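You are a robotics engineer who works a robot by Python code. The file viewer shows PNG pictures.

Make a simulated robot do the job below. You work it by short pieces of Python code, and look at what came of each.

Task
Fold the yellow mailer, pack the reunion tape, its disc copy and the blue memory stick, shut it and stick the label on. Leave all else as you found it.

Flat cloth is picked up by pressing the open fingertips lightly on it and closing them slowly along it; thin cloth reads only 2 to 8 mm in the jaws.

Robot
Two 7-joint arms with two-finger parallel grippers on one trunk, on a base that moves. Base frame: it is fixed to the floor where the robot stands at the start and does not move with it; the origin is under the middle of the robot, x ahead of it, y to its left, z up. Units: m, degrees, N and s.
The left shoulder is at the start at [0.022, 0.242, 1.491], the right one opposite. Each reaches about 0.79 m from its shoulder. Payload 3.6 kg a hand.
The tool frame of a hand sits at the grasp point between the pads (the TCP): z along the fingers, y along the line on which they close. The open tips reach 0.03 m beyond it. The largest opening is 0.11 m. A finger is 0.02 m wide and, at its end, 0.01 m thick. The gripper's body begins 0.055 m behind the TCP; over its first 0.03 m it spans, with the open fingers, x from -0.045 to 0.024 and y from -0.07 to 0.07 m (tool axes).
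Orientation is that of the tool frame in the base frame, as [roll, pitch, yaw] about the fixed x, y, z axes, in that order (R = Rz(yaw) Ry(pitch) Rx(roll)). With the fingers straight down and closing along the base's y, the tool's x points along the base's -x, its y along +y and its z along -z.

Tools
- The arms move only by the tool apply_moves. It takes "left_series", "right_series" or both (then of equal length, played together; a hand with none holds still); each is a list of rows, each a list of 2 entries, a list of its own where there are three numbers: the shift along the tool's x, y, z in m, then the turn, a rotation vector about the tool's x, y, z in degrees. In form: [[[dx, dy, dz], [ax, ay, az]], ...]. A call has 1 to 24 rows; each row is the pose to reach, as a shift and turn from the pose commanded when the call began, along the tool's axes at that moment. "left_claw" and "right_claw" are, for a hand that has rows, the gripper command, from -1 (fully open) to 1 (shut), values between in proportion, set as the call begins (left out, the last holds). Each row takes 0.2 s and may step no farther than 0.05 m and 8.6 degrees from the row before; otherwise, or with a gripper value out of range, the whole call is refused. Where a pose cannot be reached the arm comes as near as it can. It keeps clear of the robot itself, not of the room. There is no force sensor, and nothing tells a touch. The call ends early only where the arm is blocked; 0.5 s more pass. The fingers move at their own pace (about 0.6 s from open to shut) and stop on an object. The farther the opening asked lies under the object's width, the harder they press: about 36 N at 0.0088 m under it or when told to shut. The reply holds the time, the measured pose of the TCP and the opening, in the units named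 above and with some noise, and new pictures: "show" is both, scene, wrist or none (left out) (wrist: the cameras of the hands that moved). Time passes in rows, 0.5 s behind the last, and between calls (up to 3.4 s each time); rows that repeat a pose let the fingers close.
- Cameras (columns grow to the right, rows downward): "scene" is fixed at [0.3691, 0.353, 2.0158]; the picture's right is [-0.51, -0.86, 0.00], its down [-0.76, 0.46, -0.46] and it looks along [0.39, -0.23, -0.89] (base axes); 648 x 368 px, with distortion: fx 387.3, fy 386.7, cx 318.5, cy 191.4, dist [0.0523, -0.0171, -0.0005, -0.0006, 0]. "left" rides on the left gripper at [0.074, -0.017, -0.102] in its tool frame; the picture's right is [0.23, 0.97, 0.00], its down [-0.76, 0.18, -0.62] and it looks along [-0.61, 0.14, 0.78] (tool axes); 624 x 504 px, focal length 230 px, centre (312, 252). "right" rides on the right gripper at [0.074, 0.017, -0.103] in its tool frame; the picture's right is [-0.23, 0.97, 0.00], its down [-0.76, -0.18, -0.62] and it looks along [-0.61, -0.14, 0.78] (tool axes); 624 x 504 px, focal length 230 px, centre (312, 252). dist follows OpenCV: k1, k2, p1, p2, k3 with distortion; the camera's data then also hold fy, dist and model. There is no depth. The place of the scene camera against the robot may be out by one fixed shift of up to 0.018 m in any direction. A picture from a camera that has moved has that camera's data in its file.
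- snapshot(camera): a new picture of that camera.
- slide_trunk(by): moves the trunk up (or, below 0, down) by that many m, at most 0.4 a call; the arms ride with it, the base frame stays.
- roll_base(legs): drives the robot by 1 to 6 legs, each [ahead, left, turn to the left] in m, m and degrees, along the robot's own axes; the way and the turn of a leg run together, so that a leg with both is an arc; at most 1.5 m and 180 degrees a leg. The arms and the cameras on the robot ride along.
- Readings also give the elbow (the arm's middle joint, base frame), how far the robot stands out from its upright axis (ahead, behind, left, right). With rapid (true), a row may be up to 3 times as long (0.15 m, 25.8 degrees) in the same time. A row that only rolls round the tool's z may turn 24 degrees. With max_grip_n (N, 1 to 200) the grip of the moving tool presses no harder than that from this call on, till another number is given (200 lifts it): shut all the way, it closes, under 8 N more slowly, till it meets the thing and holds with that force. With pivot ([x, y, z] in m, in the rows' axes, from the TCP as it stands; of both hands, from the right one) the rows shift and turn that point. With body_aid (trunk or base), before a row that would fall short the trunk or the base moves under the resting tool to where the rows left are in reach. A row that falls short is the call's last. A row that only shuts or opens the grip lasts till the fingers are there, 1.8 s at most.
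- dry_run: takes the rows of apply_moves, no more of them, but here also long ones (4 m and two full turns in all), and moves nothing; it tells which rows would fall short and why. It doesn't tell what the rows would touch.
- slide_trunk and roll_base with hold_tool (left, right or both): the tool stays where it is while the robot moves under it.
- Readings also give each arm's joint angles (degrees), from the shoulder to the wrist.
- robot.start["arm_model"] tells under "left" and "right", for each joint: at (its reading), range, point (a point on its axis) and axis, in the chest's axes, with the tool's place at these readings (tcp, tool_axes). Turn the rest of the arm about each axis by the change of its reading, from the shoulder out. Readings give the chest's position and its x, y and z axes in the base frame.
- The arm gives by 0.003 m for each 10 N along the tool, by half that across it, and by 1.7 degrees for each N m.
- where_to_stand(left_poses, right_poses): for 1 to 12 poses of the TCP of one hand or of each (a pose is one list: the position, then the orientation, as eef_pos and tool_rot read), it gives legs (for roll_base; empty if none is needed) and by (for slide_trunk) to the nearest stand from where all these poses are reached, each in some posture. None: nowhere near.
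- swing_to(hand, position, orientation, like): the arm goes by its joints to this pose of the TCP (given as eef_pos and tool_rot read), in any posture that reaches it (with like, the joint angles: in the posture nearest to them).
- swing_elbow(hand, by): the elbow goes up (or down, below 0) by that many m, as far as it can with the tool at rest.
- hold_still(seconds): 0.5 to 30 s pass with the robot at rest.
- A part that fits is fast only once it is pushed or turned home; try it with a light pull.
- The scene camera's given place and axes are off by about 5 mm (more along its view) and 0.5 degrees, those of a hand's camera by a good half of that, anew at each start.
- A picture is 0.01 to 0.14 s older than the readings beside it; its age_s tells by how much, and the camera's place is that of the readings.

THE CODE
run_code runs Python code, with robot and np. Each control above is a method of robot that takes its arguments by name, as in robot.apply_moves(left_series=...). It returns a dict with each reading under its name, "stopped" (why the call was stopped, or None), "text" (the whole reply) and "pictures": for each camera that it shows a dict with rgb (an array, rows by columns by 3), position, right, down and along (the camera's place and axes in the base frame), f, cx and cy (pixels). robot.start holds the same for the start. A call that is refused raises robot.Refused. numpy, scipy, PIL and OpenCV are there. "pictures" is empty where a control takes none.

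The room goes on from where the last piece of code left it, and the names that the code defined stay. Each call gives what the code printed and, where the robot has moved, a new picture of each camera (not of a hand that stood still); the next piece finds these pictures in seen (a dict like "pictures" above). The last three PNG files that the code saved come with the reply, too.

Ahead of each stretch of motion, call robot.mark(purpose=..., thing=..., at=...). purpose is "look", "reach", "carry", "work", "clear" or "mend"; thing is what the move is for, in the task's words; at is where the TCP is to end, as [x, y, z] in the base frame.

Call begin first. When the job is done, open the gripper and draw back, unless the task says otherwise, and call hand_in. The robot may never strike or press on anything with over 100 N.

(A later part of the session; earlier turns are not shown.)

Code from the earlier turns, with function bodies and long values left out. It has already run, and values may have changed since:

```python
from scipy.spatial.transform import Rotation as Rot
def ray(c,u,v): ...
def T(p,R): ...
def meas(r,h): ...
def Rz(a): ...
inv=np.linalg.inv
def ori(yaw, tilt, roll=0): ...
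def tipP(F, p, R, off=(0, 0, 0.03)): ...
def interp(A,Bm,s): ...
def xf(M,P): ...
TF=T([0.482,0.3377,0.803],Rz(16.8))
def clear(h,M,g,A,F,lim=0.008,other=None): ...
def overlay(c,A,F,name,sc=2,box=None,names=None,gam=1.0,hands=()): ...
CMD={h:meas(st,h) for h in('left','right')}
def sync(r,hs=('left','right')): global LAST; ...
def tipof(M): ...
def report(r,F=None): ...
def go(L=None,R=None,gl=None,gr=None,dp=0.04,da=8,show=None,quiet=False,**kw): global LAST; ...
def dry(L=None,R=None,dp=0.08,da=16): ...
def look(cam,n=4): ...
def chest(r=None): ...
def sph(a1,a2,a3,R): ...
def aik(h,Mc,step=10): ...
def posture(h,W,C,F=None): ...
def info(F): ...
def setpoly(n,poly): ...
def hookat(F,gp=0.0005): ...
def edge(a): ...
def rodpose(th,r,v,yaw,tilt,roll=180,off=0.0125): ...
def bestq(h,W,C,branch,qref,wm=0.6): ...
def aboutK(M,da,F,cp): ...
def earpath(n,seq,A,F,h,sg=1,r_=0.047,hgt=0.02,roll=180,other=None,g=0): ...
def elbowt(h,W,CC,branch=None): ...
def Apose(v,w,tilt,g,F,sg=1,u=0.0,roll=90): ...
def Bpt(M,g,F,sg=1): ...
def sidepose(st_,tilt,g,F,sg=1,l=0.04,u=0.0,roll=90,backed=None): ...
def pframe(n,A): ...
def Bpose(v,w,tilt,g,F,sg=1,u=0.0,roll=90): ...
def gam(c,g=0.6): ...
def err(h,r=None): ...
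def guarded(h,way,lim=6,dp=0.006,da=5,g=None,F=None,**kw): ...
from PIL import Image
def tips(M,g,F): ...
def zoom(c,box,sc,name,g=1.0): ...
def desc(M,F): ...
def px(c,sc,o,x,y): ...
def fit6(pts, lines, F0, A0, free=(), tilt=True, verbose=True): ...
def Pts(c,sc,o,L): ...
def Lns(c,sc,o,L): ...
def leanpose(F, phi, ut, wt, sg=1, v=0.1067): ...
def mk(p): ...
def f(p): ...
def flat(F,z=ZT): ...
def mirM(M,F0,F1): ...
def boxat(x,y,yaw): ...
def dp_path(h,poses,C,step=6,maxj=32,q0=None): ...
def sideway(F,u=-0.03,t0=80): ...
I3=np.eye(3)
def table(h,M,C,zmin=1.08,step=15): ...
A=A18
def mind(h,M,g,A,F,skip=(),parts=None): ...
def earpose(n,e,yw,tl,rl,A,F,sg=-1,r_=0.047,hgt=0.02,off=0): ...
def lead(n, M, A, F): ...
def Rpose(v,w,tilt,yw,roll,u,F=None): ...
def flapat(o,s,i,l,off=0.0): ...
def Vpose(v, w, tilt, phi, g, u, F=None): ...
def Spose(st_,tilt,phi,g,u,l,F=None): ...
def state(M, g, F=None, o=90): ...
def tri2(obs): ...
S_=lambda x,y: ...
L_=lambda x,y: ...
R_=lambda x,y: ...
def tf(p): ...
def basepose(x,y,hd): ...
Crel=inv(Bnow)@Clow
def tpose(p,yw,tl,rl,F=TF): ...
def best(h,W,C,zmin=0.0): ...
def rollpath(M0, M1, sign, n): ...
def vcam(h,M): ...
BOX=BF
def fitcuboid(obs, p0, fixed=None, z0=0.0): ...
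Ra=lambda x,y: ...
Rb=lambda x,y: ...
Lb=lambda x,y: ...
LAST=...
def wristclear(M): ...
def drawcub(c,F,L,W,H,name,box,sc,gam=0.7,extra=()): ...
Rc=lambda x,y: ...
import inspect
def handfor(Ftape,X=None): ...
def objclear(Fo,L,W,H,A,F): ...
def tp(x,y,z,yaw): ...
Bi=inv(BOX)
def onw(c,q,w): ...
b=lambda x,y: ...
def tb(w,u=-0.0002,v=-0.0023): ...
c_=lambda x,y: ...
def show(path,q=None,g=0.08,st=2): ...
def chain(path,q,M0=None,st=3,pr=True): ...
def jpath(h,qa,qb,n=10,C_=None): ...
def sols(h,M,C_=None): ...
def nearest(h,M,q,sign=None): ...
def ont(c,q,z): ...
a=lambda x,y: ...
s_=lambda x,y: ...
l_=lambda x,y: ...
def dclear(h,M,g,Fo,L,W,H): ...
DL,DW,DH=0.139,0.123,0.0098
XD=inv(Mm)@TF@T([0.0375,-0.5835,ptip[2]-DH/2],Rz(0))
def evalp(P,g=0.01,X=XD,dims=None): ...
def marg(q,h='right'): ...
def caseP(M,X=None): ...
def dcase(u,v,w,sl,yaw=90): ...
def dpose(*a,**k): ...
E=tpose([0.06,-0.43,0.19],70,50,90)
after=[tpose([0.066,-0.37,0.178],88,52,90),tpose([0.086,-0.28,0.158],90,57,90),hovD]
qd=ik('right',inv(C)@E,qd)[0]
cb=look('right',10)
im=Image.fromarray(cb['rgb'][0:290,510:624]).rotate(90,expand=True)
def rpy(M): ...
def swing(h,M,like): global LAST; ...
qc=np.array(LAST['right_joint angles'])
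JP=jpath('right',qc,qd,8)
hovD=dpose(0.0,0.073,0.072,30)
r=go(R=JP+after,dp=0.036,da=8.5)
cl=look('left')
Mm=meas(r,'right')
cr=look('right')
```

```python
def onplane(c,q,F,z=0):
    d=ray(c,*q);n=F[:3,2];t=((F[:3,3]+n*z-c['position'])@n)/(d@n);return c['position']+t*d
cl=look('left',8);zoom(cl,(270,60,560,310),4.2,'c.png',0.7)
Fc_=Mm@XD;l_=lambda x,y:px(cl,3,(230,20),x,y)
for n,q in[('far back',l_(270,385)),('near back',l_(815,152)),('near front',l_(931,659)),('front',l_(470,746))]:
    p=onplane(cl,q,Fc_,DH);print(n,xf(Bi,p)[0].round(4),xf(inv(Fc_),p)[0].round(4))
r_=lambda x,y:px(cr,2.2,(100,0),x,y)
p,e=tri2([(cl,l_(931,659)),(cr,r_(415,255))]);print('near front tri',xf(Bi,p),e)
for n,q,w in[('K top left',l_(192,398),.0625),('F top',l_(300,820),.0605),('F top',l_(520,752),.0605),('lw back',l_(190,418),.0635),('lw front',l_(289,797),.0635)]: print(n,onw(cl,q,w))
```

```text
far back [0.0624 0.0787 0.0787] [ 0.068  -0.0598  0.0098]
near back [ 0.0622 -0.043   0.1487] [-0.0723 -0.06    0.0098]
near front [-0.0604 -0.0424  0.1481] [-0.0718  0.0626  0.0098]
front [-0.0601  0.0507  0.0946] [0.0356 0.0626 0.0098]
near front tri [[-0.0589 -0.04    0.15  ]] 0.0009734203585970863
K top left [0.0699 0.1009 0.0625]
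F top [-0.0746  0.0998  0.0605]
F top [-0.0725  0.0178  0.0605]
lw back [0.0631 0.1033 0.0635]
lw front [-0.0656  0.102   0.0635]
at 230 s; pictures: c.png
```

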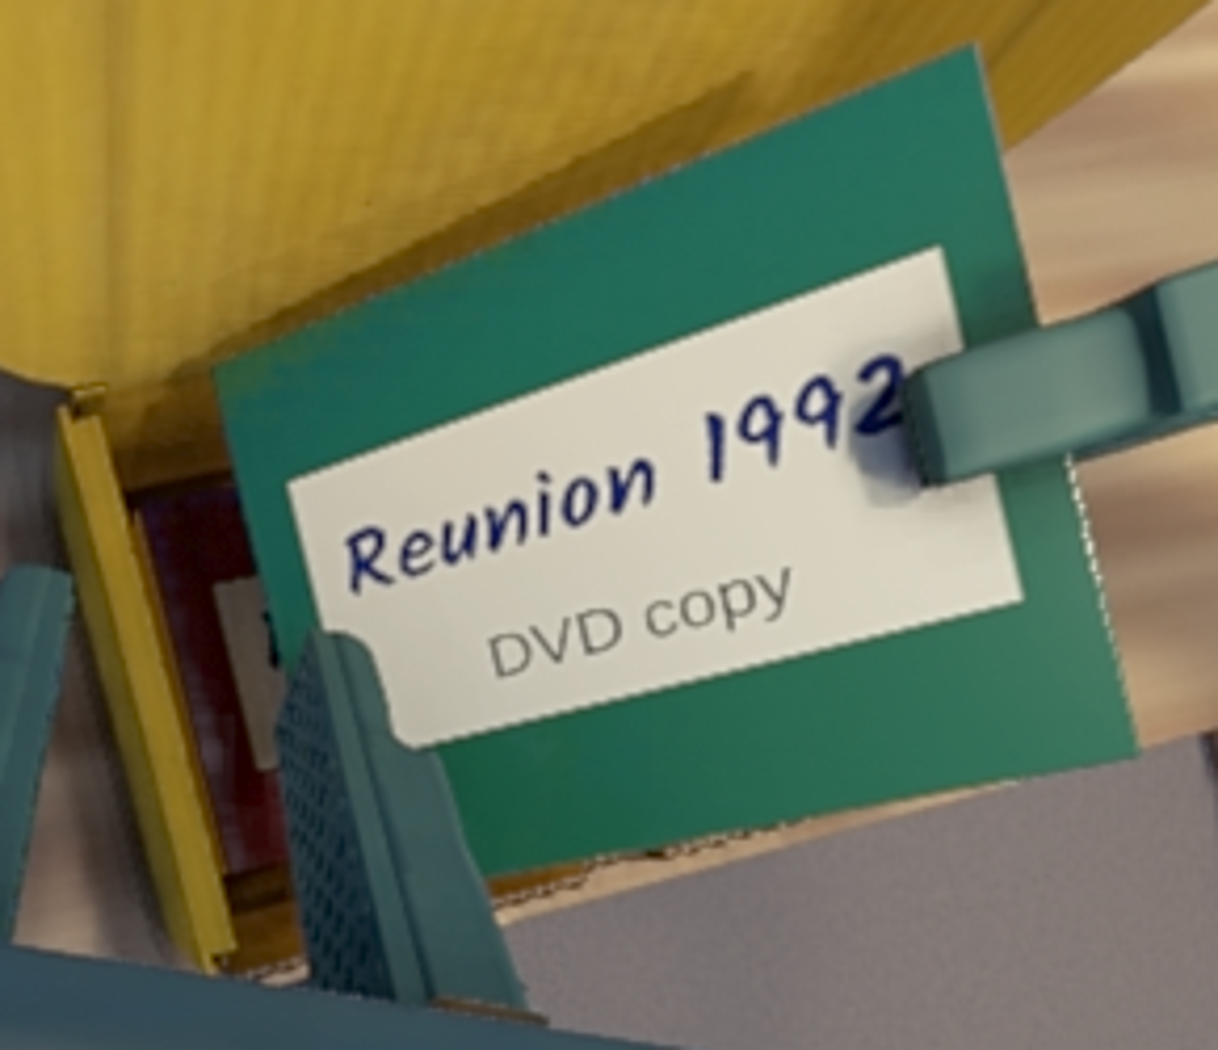

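```python
XD=XD@T([-0.002,0.0013,0],I3);DL,DW=0.1405,0.1235
ER=np.array([0.0023,0.002,-0.0028])
def comp(M,e=None): return T(M[:3,3]-BOX[:3,:3]@(ER if e is None else e),M[:3,:3])
U0,V0,W0=0.0021,0.085,0.0272
D0=dpose(U0,V0,W0,28);X0=Bi@D0;print(desc(D0,BOX));utip=xf(Bi,tipof(D0))[0][0]
def ramp(th,al,d,g=0.05):
    th_,al_=np.radians([th,al]);N=np.array([V0-DL*np.cos(th_),W0+DL*np.sin(th_)])
    t=N+d*np.array([np.cos(al_),-np.sin(al_)]);c=t+g/2*np.array([np.sin(al_),np.cos(al_)]);low=t[1]-0.01*np.cos(al_)
    return tipP(BOX,[utip,c[0],c[1]],ori(90,90-al,90)),low
KEY=[(19.8,28,0.022),(16,38,0.022),(12,49,0.02),(8,56,0.011),(3.8,61,0.0),(4,62,-0.005),(4,62,-0.02),(4,60,-0.06)]
RP=[]
for k in KEY:
    M,low=ramp(*k);RP.append(M);print(k,desc(M,BOX)[:44],'low %.4f'%low,clear('right',M,0.05,A,BOX,lim=0.012),dclear('right',M,0.05,dcase(U0,V0,W0,k[0]),DL,DW,DH))
print(clear('right',D0,0.05,A,BOX,lim=0.015))
C=chest();chain([D0]+RP,LAST['right_joint angles'],st=3);dry(R=[D0]+RP)
```

```text
tip [ 0.005 -0.016  0.087] tilt 62 head 90 xaxis [-1.  0.  0.]
(19.8, 28, 0.022) tip [ 0.005 -0.016  0.087] tilt 62 head 90 x low 0.0556 ['oR/body 10', 'sR/body 10'] (0.001, 'tip-')
(16, 38, 0.022) tip [ 0.005 -0.017  0.072] tilt 52 head 90 x low 0.0445 [] (0.003, 'tip-')
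(12, 49, 0.02) tip [ 0.005 -0.02   0.058] tilt 41 head 90 x low 0.0348 [] (0.003, 'tip-')
(8, 56, 0.011) tip [ 0.005 -0.027  0.052] tilt 34 head 90 x low 0.0320 [] (0.003, 'tip-')
(3.8, 61, 0.0) tip [ 0.005 -0.033  0.049] tilt 29 head 90 x low 0.0317 [] (0.0, 'tip-')
(4, 62, -0.005) tip [ 0.005 -0.035  0.053] tilt 28 head 90 x low 0.0367 [] (0.003, 'tip-')
(4, 62, -0.02) tip [ 0.005 -0.042  0.066] tilt 28 head 90 x low 0.0500 [] (0.013, 'tip-')
(4, 60, -0.06) tip [ 0.005 -0.064  0.101] tilt 30 head 90 x low 0.0840 [] (0.052, 'tip-')
['oR/body 10', 'sR/body 10']
14 worst 0.0
   [ 0.098 -0.187  0.112] [  56.   34.  -64.  103. -100.   54. -148.]
   [ 0.1   -0.182  0.081] [  56.   32.  -67.  100. -104.   54. -147.]
   [ 0.1   -0.185  0.059] [  65.   28.  -76.  100. -119.   64. -135.]
   [ 0.1   -0.198  0.05 ] [  72.   26.  -82.   99. -125.   74. -130.]
   [ 0.1   -0.218  0.085] [  76.   29.  -80.  104. -122.   77. -131.]
   [ 0.1   -0.229  0.103] [  77.   32.  -79.  106. -120.   78. -132.]
9 rows: every row is in reach
at 230 s; pictures: scene
```

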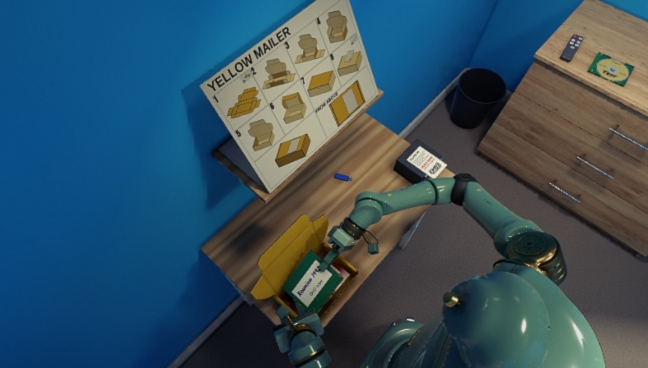

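```python
r=go(R=[comp(dpose(U0,V0-0.003,0.055,29)),comp(dpose(U0,V0,W0+0.0008,28))],dp=0.014)
cl=look('left',6);Mm=meas(r,'right');drawcub(cl,Mm@XD,DL,DW,DH,'c.png',(270,80,560,310),4.2);cr=look('right');zoom(cr,(60,0,460,330),2.5,'r.png',0.6)
print(xf(Bi@Mm@XD,[[DL/2,DW/2,0],[DL/2,-DW/2,0]]))
```

```text
left tip [-0.0052  0.1172  0.1394] err mm [ 0.7 -0.2 -1.2] deg 0.1 w 0.035 q [ 81.  63. -89. 142.  60. -78. -95.] elb t 0.47 z 1.13
right tip [ 0.0044 -0.0181  0.0874] err mm [ 1.8  0.1 -2.8] deg 0.1 w 0.0098 q [  53.   33.  -64.  100.  -98.   52. -152.] elb t -0.42 z 1.00
t 231.2 stopped None
[[-0.0603  0.0832  0.0282]
 [ 0.0632  0.0832  0.0281]]
at 231 s; pictures: scene, right, c.png, r.png
```

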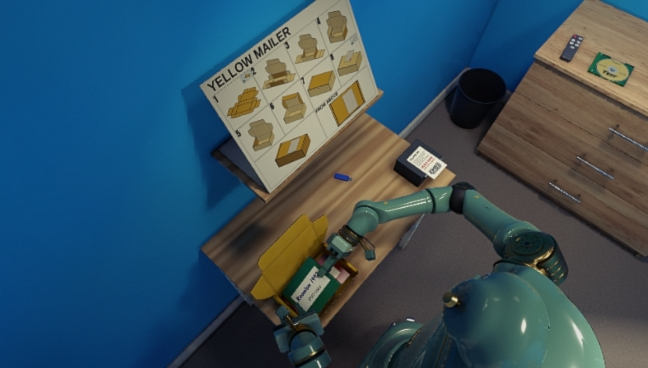

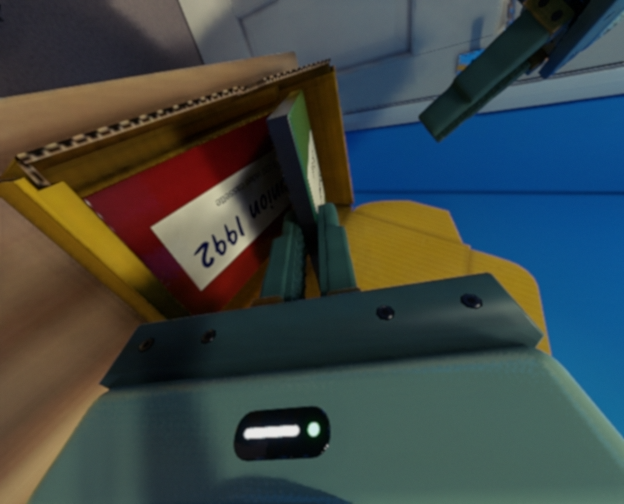

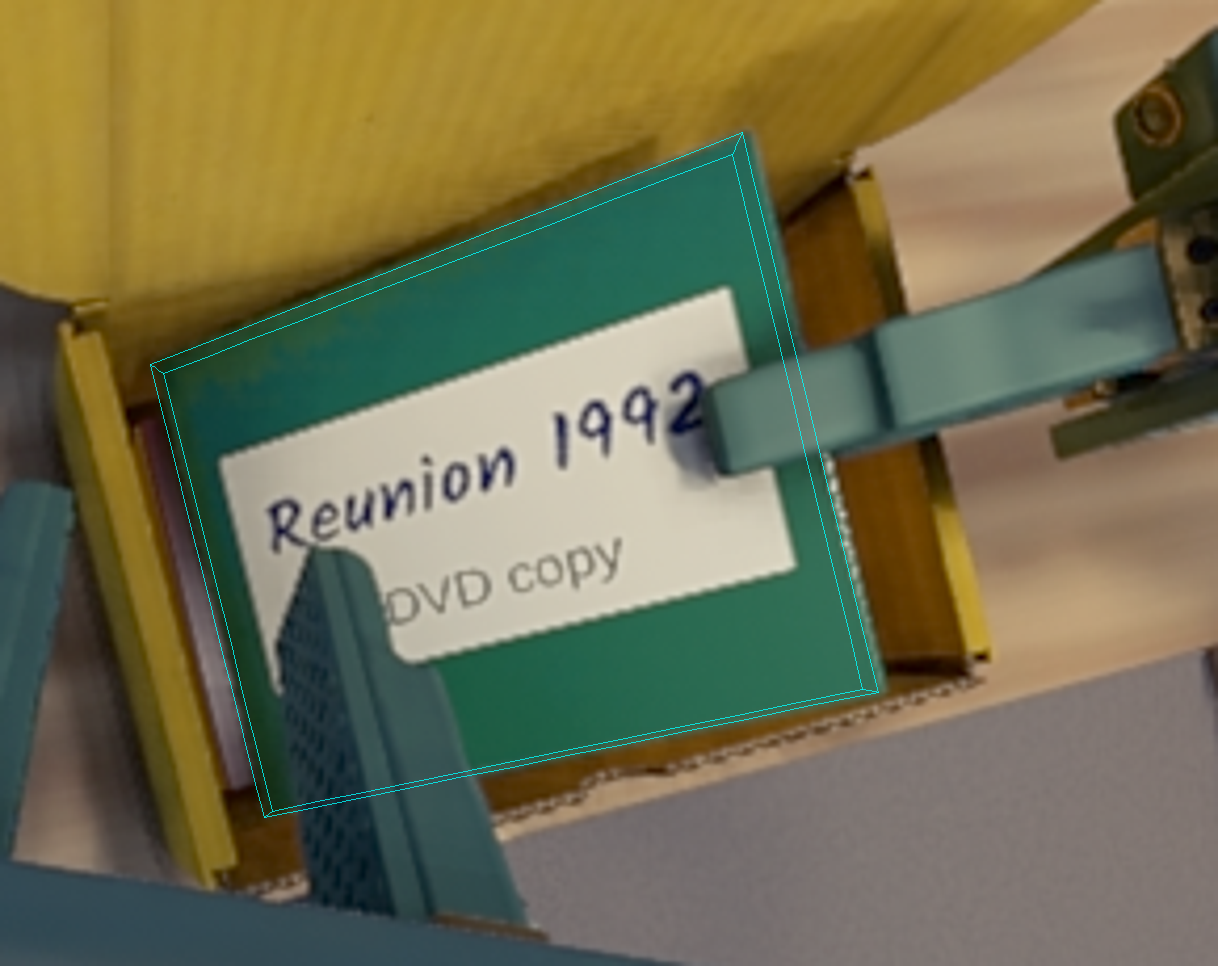

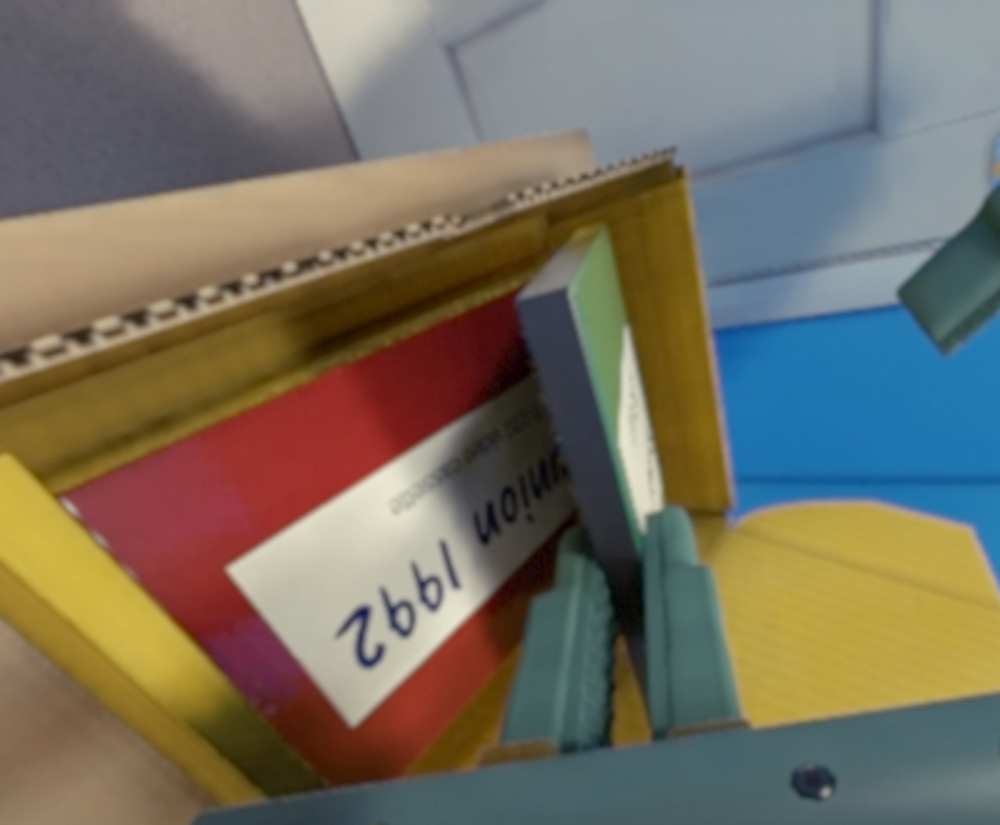

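```python
ER=np.array([0.0016,0.0008,-0.0028])
r=go(R=[CMD['right']]+[comp(M) for M in RP[1:4]],gr=0.05,dp=0.012,da=5)
cl=look('left',6);drawcub(cl,dcase(U0,V0,W0,8),DL,DW,DH,'c.png',(270,80,560,310),4.2);cr=look('right');zoom(cr,(60,0,460,330),2.5,'r.png',0.6)
```

```text
left tip [-0.0052  0.1171  0.1394] err mm [ 0.7 -0.3 -1.2] deg 0.1 w 0.035 q [ 81.  63. -89. 142.  60. -78. -95.] elb t 0.47 z 1.13
right tip [ 0.0037 -0.0252  0.0541] err mm [ 0.3  2.9 -0.3] deg 0.1 w 0.0495 q [  70.   27.  -80.  100. -122.   69. -131.] elb t -0.39 z 1.05
t 233.5 stopped None
at 234 s; pictures: scene, right, c.png, r.png
```

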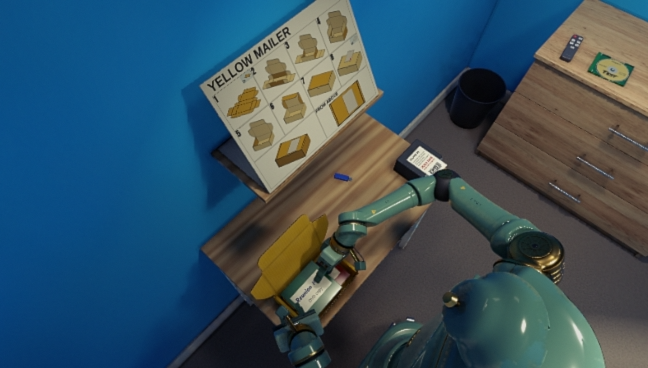

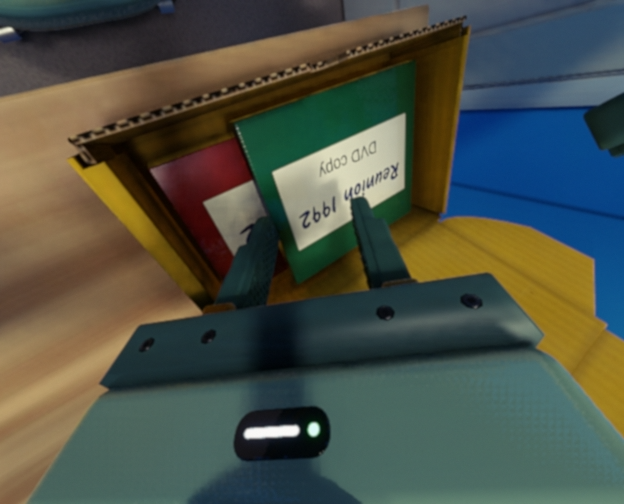

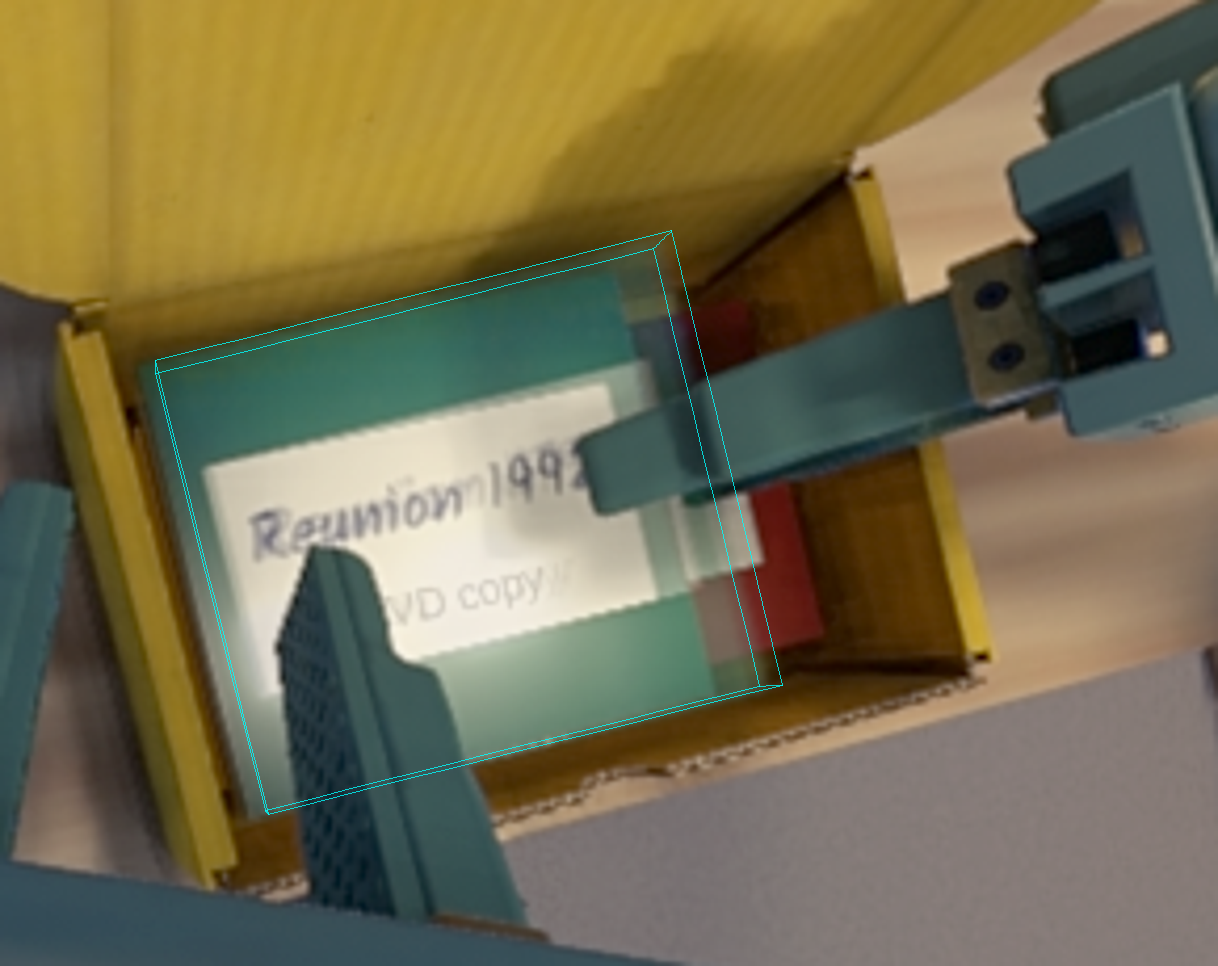

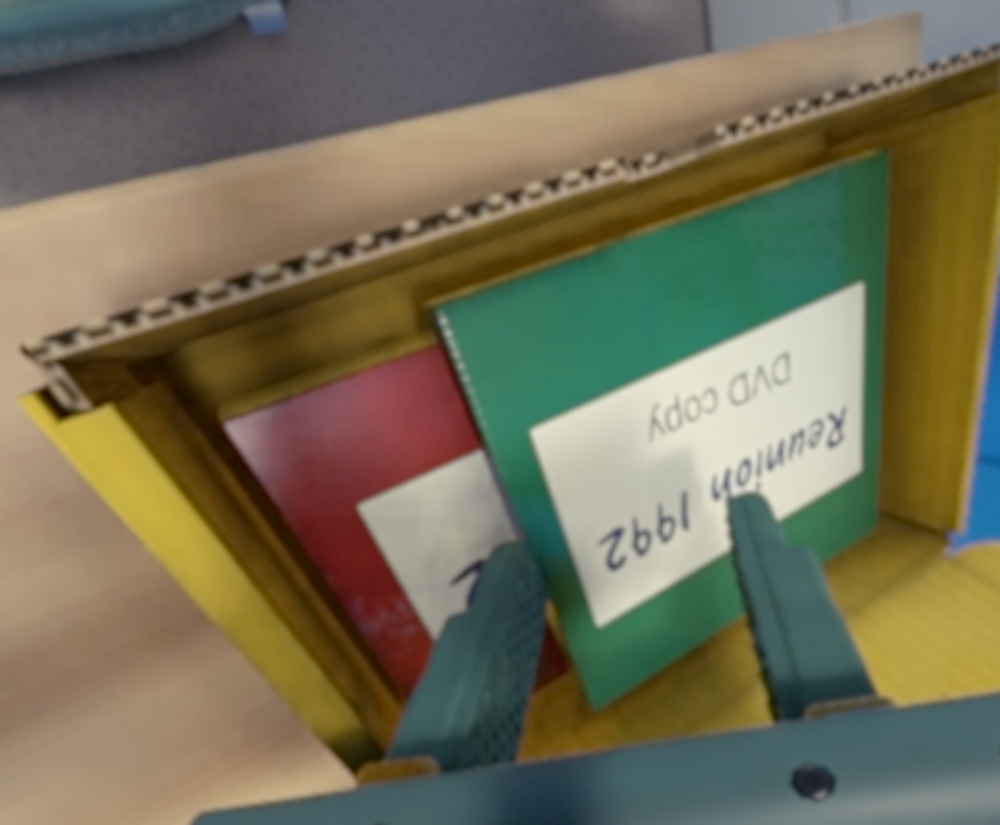

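```python
cl=look('left',8);cr=look('right',8);zoom(cl,(270,120,520,310),4.8,'c.png',0.7);zoom(cr,(130,0,490,310),3,'r.png',0.6)
```

```text
at 234 s; pictures: c.png, r.png
```

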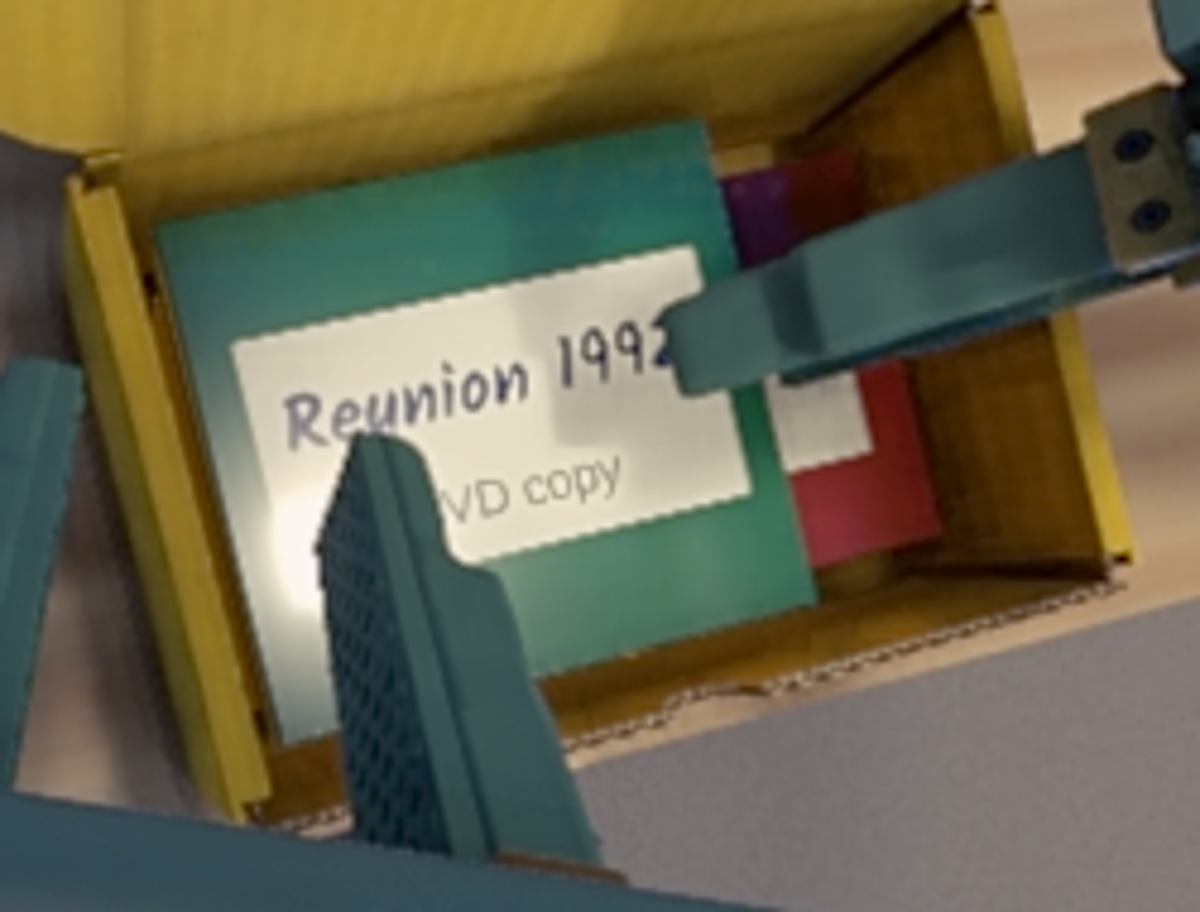

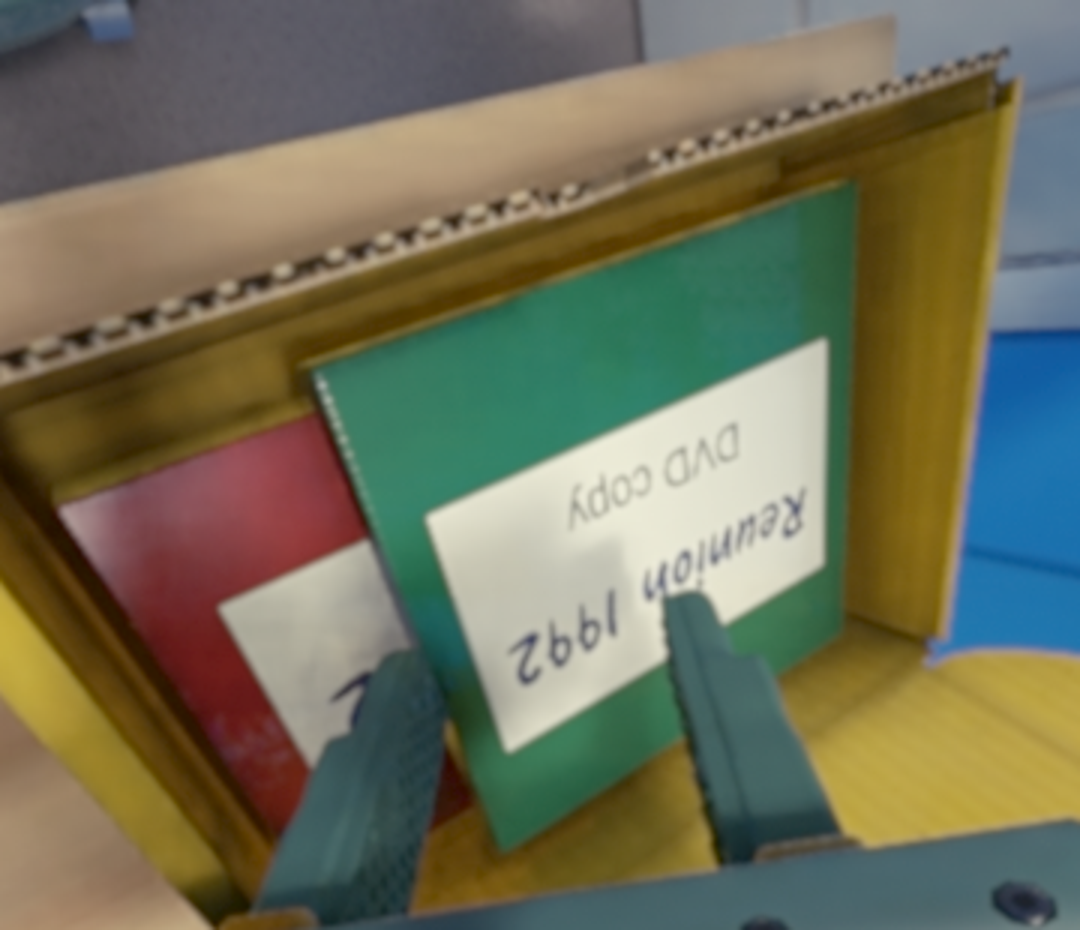

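```python
l_=lambda x,y:px(cl,4.8,(270,120),x,y);r_=lambda x,y:px(cr,3,(130,0),x,y)
for n,ql,qr,w in[('case LB',(157,227),(845,632),.0367),('case RB',(703,119),(503,852),.0367),('case RF',(817,603),(314,370),.0367),('case LF',(283,744),(857,182),.0367),('tape RF',(942,537),(58,510),.0267),('lw front',(270,795),(1003,108),.0635),('lw back',(115,183),(935,635),.0635),('F left top',(250,832),(1008,53),.0605)]:
    p,e=tri2([(cl,l_(*ql)),(cr,r_(*qr))]);print(n,xf(Bi,p)[0].round(4),round(e,4),'L',onw(cl,l_(*ql),w),'R',onw(cr,r_(*qr),w))
print('tape RB',onw(cl,l_(855,153),.0267),'rw back',onw(cl,l_(972,15),.0635),'rw front',onw(cl,l_(1105,555),.0635),'floor rf',onw(cl,l_(890,572),.001))
```

```text
case LB [0.0624 0.0918 0.0396] 0.0002 L [0.0633 0.0913 0.0367] R [0.0655 0.0956 0.0367]
case RB [ 0.0624 -0.0472  0.0388] 0.0002 L [ 0.0633 -0.0489  0.0367] R [ 0.0642 -0.0465  0.0367]
case RF [-0.0588 -0.0465  0.0387] 0.0011 L [-0.0602 -0.0478  0.0367] R [-0.0576 -0.0462  0.0367]
case LF [-0.0584  0.0923  0.0383] 0.0009 L [-0.0595  0.0921  0.0367] R [-0.0574  0.0941  0.0367]
tape RF [-0.0516 -0.0929  0.0294] 0.0014 L [-0.0532 -0.0948  0.0267] R [-0.0499 -0.0934  0.0267]
lw front [-0.0645  0.1024  0.0647] 0.0009 L [-0.0656  0.1023  0.0635] R [-0.0636  0.1042  0.0635]
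lw back [0.0628 0.1032 0.064 ] 0.0011 L [0.0641 0.1026 0.0635] R [0.062  0.1038 0.0635]
F left top [-0.0722  0.1079  0.061 ] 0.0002 L [-0.0725  0.1078  0.0605] R [-0.072   0.1086  0.0605]
tape RB [ 0.0504 -0.0965  0.0267] rw back [ 0.065  -0.101   0.0635] rw front [-0.0634 -0.1017  0.0635] floor rf [-0.0616 -0.0989  0.001 ]
at 234 s; pictures: none, as the robot has not moved
```

```python
def wingpose(side,lid,fold,cam=1,d=0.03,s=0.095,lean=0,AA=None,F=None):
    # pinch on the wing from its far edge; cam=1: camera towards the wing's free edge, -1: towards the lid
    AA=dict(A if AA is None else AA);AA['lid']=lid;n='wL' if side>0 else 'wR';AA[n]=fold
    G=(BOX if F is None else F)@pframe(n,AA);l=np.radians(lean)
    z=np.array([-np.cos(l),-side*np.sin(l),0]);x=cam*np.array([-np.sin(l),side*np.cos(l),0]);R=np.c_[x,np.cross(z,x),z]
    return tipP(G,[0.13+s,side*(0.099+d),0],R),AA
C=chest()
for h,side in(('left',1),('right',-1)):
  for cam in(1,-1):
    for lean in (0,20):
      print(h,'cam',cam,'lean',lean)
      for lid,fold in((-10,0),(10,45),(20,92),(63,92)):
        M,AA=wingpose(side,lid,fold,cam,lean=lean);print('   ',lid,fold,best(h,M,C),clear(h,M,0.003,AA,BOX,lim=0.004))
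```

```text
left cam 1 lean 0
    -10 0 d 0.53 | + mg 44 [105, 26, -103, 70, -109, 113, 94] elb [0.01, 0.13, 0.4] | - mg 24 [92, 27, -81, 70, 140, -131, 1] elb [0.0, 0.13, 0.35] ['tuck/body -3', 'wL/tip+ -2']
    10 45 d 0.40 | + mg 13 [85, 40, -74, 109, -144, 120, 159] elb [-0.04, 0.2, 0.33] | - mg 35 [85, 40, -74, 109, 117, -120, 60] elb [-0.04, 0.2, 0.33] ['tuck/body -5', 'wL/tip+ -1']
    20 92 d 0.34 | + mg 22 [105, 42, -101, 122, -135, 94, -124] elb [-0.04, 0.21, 0.4] | - mg 22 [72, 38, -64, 122, 107, -130, 120] elb [-0.05, 0.19, 0.27] ['tuck/body -10', 'wL/tip+ -1']
    63 92 d 0.26 | + mg 4 [-2, 20, -35, 140, 128, 86, -164] elb [-0.32, 0.11, 0.08] | - mg 4 [-7, 13, -29, 140, -3, -81, 55] elb [-0.34, 0.07, 0.08] ['tuck/body -10', 'wL/tip+ -2']
left cam 1 lean 20
    -10 0 d 0.52 | + mg 54 [92, 36, -83, 72, -108, 110, 92] elb [-0.02, 0.18, 0.35] | - mg 26 [79, 32, -59, 72, 138, -128, -4] elb [-0.02, 0.17, 0.3] ['wL/tip+ -1']
    10 45 d 0.34 | + mg 10 [131, 45, -135, 122, -111, 48, -162] elb [-0.08, 0.23, 0.49] | - mg 22 [45, 31, -26, 122, 102, -137, 54] elb [-0.1, 0.17, 0.18] ['wL/tip+ -1']
    20 92 d 0.28 | + mg 9 [128, 30, -135, 135, -153, 75, -82] elb [-0.03, 0.16, 0.5] | - mg 9 [38, 23, -38, 135, 79, -152, 113] elb [-0.12, 0.13, 0.14] ['wL/tip+ -1']
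    63 92 d 0.30 | + mg 13 [-16, 15, -30, 131, 111, 47, -135] elb [-0.39, 0.08, 0.09] | - mg 13 [-16, 15, -30, 131, -44, -47, 70] elb [-0.39, 0.08, 0.09] ['wL/tip+ -1']
left cam -1 lean 0
    -10 0 d 0.53 | + mg 44 [105, 26, -103, 70, -109, 113, -86] elb [0.01, 0.13, 0.4] | - mg 10 [116, 22, -124, 70, 154, -98, 156] elb [0.0, 0.11, 0.45] ['wL/tip- -2', 'shelf/cam 24']
    10 45 d 0.40 | + mg 35 [106, 41, -100, 109, -122, 96, -7] elb [-0.03, 0.2, 0.41] | - mg 35 [85, 40, -74, 109, 117, -120, -120] elb [-0.04, 0.2, 0.33] ['wL/tip- -1']
    20 92 d 0.34 | + mg 22 [105, 42, -101, 122, -135, 94, 56] elb [-0.04, 0.21, 0.4] | - mg 22 [72, 38, -64, 122, 107, -130, -60] elb [-0.05, 0.19, 0.27] ['tuck/body 3', 'wL/tip- -1']
    63 92 d 0.26 | + mg 4 [-7, 13, -29, 140, 131, 81, 9] elb [-0.34, 0.07, 0.08] | - mg 4 [-7, 13, -29, 140, -3, -81, -125] elb [-0.34, 0.07, 0.08] ['tuck/body 3', 'wL/tip- -2']
left cam -1 lean 20
    -10 0 d 0.52 | + mg 54 [92, 36, -83, 72, -108, 110, -88] elb [-0.02, 0.18, 0.35] | - mg 15 [99, 36, -95, 72, 148, -102, 157] elb [-0.02, 0.18, 0.38] ['wL/tip- -1']
    10 45 d 0.34 | + mg 22 [80, 54, -73, 122, -138, 90, -7] elb [-0.09, 0.26, 0.32] | - mg 22 [45, 31, -26, 122, 102, -137, -126] elb [-0.1, 0.17, 0.18] ['wL/tip- -1']
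    20 92 d 0.28 | + mg 9 [38, 23, -38, 135, 131, 152, -15] elb [-0.12, 0.13, 0.14] | - mg 9 [38, 23, -38, 135, 79, -152, -67] elb [-0.12, 0.13, 0.14] ['wL/tip- -1']
    63 92 d 0.30 | + mg 13 [-16, 15, -30, 131, 111, 47, 45] elb [-0.39, 0.08, 0.09] | - mg 13 [-16, 15, -30, 131, -44, -47, -110] elb [-0.39, 0.08, 0.09] ['wL/tip- -1']
right cam 1 lean 0
    -10 0 d 0.55 ['tuck/body -3', 'wR/tip- -2', 'shelf/wrist -31']
    10 45 d 0.43 | + mg 5 [81, 21, -70, 101, -159, 132, 161] elb [0.01, -0.55, 0.3] | - mg 43 [97, 23, -89, 101, 117, -108, 68] elb [0.02, -0.56, 0.37] ['tuck/body -5', 'wR/tip- -2']
    20 92 d 0.39 | + mg 32 [116, 17, -113, 112, -121, 82, -105] elb [0.02, -0.53, 0.46] | - mg 32 [91, 21, -86, 112, 105, -115, 129] elb [0.02, -0.55, 0.34] ['tuck/body -10', 'wR/tip- -1']
    63 92 d 0.32 | + mg 16 [66, 18, -104, 128, 116, 144, -134] elb [-0.03, -0.54, 0.21] | - mg 16 [56, 20, -96, 128, 40, -141, 148] elb [-0.06, -0.54, 0.17] ['tuck/body -10', 'wR/tip- -2']
right cam 1 lean 20
    -10 0 d 0.52 | + mg 47 [97, 24, -91, 71, -98, 98, 108] elb [0.02, -0.56, 0.37] | - mg 33 [79, 20, -60, 71, 131, -124, 4] elb [0.01, -0.54, 0.29] ['wR/tip- -1', 'shelf/wrist -31']
    10 45 d 0.36 | + mg 26 [122, 29, -121, 118, -119, 57, -146] elb [-0.01, -0.59, 0.48] | - mg 26 [93, 35, -89, 118, 92, -88, 66] elb [-0.01, -0.62, 0.36] ['wR/tip- -2']
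    20 92 d 0.34 | + mg 15 [118, 13, -119, 124, -149, 89, -84] elb [0.02, -0.51, 0.47] | - mg 20 [83, 21, -87, 124, 86, -129, 145] elb [0.01, -0.55, 0.3] ['wR/tip- -1']
    63 92 d 0.35 | + mg 24 [49, 20, -102, 120, 86, 135, -137] elb [-0.09, -0.54, 0.14] | - mg 24 [49, 20, -102, 120, 7, -135, 144] elb [-0.09, -0.54, 0.14] ['wR/tip- -2']
right cam -1 lean 0
    -10 0 d 0.55 ['wR/tip+ -2', 'shelf/wrist -31']
    10 45 d 0.43 | + mg 43 [105, 23, -99, 101, -121, 98, 4] elb [0.02, -0.56, 0.41] | - mg 43 [97, 23, -89, 101, 117, -108, -112] elb [0.02, -0.56, 0.37] ['wR/tip+ -2']
    20 92 d 0.39 | + mg 32 [116, 17, -113, 112, -121, 82, 75] elb [0.02, -0.53, 0.46] | - mg 32 [91, 21, -86, 112, 105, -115, -51] elb [0.02, -0.55, 0.34] ['tuck/body 3', 'wR/tip+ -1']
    63 92 d 0.32 | + mg 16 [66, 19, -104, 128, 116, 144, 46] elb [-0.03, -0.54, 0.21] | - mg 16 [66, 19, -104, 128, 50, -144, -20] elb [-0.03, -0.54, 0.21] ['tuck/body 3', 'wR/tip+ -2']
right cam -1 lean 20
    -10 0 d 0.52 | + mg 47 [97, 24, -91, 70, -98, 98, -72] elb [0.02, -0.56, 0.37] | - mg 10 [103, 23, -102, 70, 148, -91, 162] elb [0.02, -0.56, 0.39] ['wR/tip+ -1', 'shelf/wrist -31']
    10 45 d 0.36 | + mg 26 [113, 32, -111, 118, -125, 67, 28] elb [-0.01, -0.61, 0.44] | - mg 26 [94, 35, -89, 118, 92, -88, -114] elb [-0.01, -0.62, 0.36] ['wR/tip+ -2']
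    20 92 d 0.34 | + mg 16 [66, 17, -71, 124, 147, 148, 22] elb [-0.02, -0.53, 0.22] | - mg 20 [83, 21, -87, 124, 86, -129, -35] elb [0.01, -0.55, 0.3] ['wR/tip+ -1']
    63 92 d 0.35 | + mg 24 [49, 20, -102, 120, 86, 135, 43] elb [-0.09, -0.54, 0.14] | - mg 24 [49, 20, -102, 120, 7, -135, -36] elb [-0.09, -0.54, 0.14] ['wR/tip+ -2']
at 234 s; pictures: none, as the robot has not moved
```

```python
print(robot.start['chest position'],robot.start['chest axes'],robot.start.get('trunk travel left (down, up)'))
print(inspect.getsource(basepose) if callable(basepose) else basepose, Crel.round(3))
Bn=T([0.2093,0.0213,0],Rz(17.5));Cr0=T(robot.start['chest position'],np.array(robot.start['chest axes']).T);Cr1=inv(Bn)@chest();print(Cr0.round(3),Cr1.round(3))
def chestat(dz,ah=0,lf=0,turn=0):
    s=dz/(Cr0[2,3]-Cr1[2,3]);return Bn@T([ah,lf,0],Rz(turn))@interp(Cr1,Cr0,min(max(s,0),1))
def wingpath(side,cam,lean=15,d=0.032,s=0.095,l0=-3,end=60):
    ks=[(l0+(18-l0)*t,93*t) for t in np.linspace(0,1,10)]+[(x,93) for x in np.linspace(24,end,7)]
    return [wingpose(side,l,f,cam,d,s,lean)[0] for l,f in ks]
def dp_path(h,P,C_,sign):
    # best continuous posture sequence by dynamic programming over the elbow's swivel
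    prev=None
    for M in P:
        ss=[(x[0],x[1]) for x in sols(h,M,C_) if np.sign(x[0][5])==sign and x[0][1]>5]
        if not ss: return -99,None
        if prev is None: cur=[(m,[q]) for q,m in ss]
        else:
            cur=[]
            for q,m in ss:
                c=[(min(pm,m),pq+[q]) for pm,pq in prev if np.abs(pq[-1]-q).max()<32]
                if c: cur.append(max(c,key=lambda x:x[0]))
            if not cur: return -50,None
        prev=cur
    return max(prev,key=lambda x:x[0])
import time;t0=time.time()
for dz in (0,0.1,0.2):
    C_=chestat(dz)
    for h,side,cam,sg in(('left',1,1,-1),('right',-1,1,-1),('right',-1,-1,1)):
        m,Q=dp_path(h,wingpath(side,cam),C_,sg);print(dz,h,cam,sg,round(m),None if Q is None else [Q[i].round().astype(int).tolist() for i in(0,9,-1)])
print(time.time()-t0)
```

```text
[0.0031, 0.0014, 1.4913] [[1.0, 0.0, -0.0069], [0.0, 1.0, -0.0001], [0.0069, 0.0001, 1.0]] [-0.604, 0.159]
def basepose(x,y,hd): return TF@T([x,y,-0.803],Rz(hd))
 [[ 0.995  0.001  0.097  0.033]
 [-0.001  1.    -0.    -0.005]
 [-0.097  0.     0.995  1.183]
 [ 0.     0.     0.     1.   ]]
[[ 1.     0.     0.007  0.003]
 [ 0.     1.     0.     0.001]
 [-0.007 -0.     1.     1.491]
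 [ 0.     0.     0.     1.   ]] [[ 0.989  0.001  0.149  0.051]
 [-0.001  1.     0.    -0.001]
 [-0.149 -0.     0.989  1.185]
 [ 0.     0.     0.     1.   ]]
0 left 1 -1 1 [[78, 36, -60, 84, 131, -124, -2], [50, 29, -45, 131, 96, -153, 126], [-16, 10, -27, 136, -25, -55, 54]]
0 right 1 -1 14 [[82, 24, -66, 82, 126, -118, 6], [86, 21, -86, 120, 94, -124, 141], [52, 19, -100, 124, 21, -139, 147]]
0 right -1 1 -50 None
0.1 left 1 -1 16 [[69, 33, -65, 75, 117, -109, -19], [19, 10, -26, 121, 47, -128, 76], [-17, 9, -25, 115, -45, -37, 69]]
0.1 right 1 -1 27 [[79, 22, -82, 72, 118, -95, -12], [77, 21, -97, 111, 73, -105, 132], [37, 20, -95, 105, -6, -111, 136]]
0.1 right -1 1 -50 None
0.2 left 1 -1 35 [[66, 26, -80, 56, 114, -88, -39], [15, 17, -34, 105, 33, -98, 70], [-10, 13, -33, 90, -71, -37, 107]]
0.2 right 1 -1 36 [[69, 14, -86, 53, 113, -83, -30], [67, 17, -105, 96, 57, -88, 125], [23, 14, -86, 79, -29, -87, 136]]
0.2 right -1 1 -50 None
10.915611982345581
at 234 s; pictures: none, as the robot has not moved
```

```python
C=chest();q0=np.array(LAST['right_joint angles'])
SK=np.array([0.2935,-0.5194])
hovS=tpose([SK[0]-0.018,SK[1]-0.009,0.035],25,20,180);grS=tpose([SK[0],SK[1],0.005],25,18,180)
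print(best('right',hovS,C),'\n',best('right',grS,C),wristclear(hovS),wristclear(grS))
La_=[tipP(BOX,[0.0,-0.06,0.105],ori(90,34,90)),tpose([0.085,-0.31,0.135],86,38,92)]
_,qa=chain(La_,q0,st=3)
pre=tpose([0.2,-0.55,0.07],22,25,180);qb=nearest('right',pre,[65,55,-70,95,80,-75,-145],-1);print(qa.round(),qb.round())
for M in jpath('right',qa,qb,14): print('   ',desc(M,TF),clear('right',M,0.04,A,BOX,lim=0.02))
```

```text
d 0.51 | + mg 45 [81, 47, -88, 74, -119, 67, -14] elb [-0.05, -0.67, 0.31] | - mg 16 [66, 43, -60, 74, 89, -82, -156] elb [-0.06, -0.66, 0.26] 
 d 0.54 | + mg 48 [80, 39, -88, 63, -116, 66, -18] elb [-0.03, -0.64, 0.3] | - mg 11 [68, 37, -63, 63, 89, -79, -161] elb [-0.04, -0.63, 0.25] (array([ 0.207, -0.56 ,  0.242]), 0.095) (array([ 0.232, -0.548,  0.214]), 0.11)
6 worst 0.0
   [ 0.097 -0.209  0.081] [  73.   30.  -79.  104. -120.   71. -131.]
   [ 0.09  -0.267  0.121] [  73.   42.  -74.  113. -115.   73. -132.]
   [ 0.085 -0.31   0.135] [  72.   51.  -71.  117. -110.   71. -134.]
[  72.   51.  -71.  117. -110.   71. -134.] [  62.   63.  -63.  102.   88.  -74. -144.]
    tip [ 0.083 -0.286  0.163] tilt 50 head 89 xaxis [-0.99  0.1   0.11] []
    tip [ 0.091 -0.27   0.196] tilt 61 head 88 xaxis [-0.97  0.14  0.19] []
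    tip [ 0.11  -0.264  0.231] tilt 72 head 84 xaxis [-0.94  0.19  0.28] []
    tip [ 0.138 -0.269  0.262] tilt 81 head 78 xaxis [-0.89  0.25  0.38] []
    tip [ 0.174 -0.285  0.285] tilt 88 head 69 xaxis [-0.8   0.33  0.5 ] []
    tip [ 0.212 -0.312  0.296] tilt 91 head 59 xaxis [-0.68  0.39  0.61] ['shelf/body 27']
    tip [ 0.249 -0.347  0.293] tilt 92 head 48 xaxis [-0.53  0.45  0.73] ['shelf/tip+ 3']
    tip [ 0.279 -0.387  0.277] tilt 88 head 38 xaxis [-0.33  0.48  0.82] ['shelf/fin+ 13']
    tip [ 0.298 -0.428  0.249] tilt 81 head 28 xaxis [-0.11  0.48  0.87] ['shelf/body 8']
    tip [ 0.304 -0.466  0.212] tilt 72 head 21 xaxis [0.12 0.46 0.88] []
    tip [ 0.296 -0.499  0.171] tilt 61 head 16 xaxis [0.35 0.43 0.83] ['shelf/cam 16']
    tip [ 0.274 -0.524  0.13 ] tilt 49 head 13 xaxis [0.56 0.39 0.73] ['shelf/cam 23']
    tip [ 0.241 -0.541  0.096] tilt 37 head 14 xaxis [0.72 0.35 0.59] []
    tip [ 0.2  -0.55  0.07] tilt 25 head 22 xaxis [0.84 0.34 0.42] []
at 234 s; pictures: none, as the robot has not moved
```

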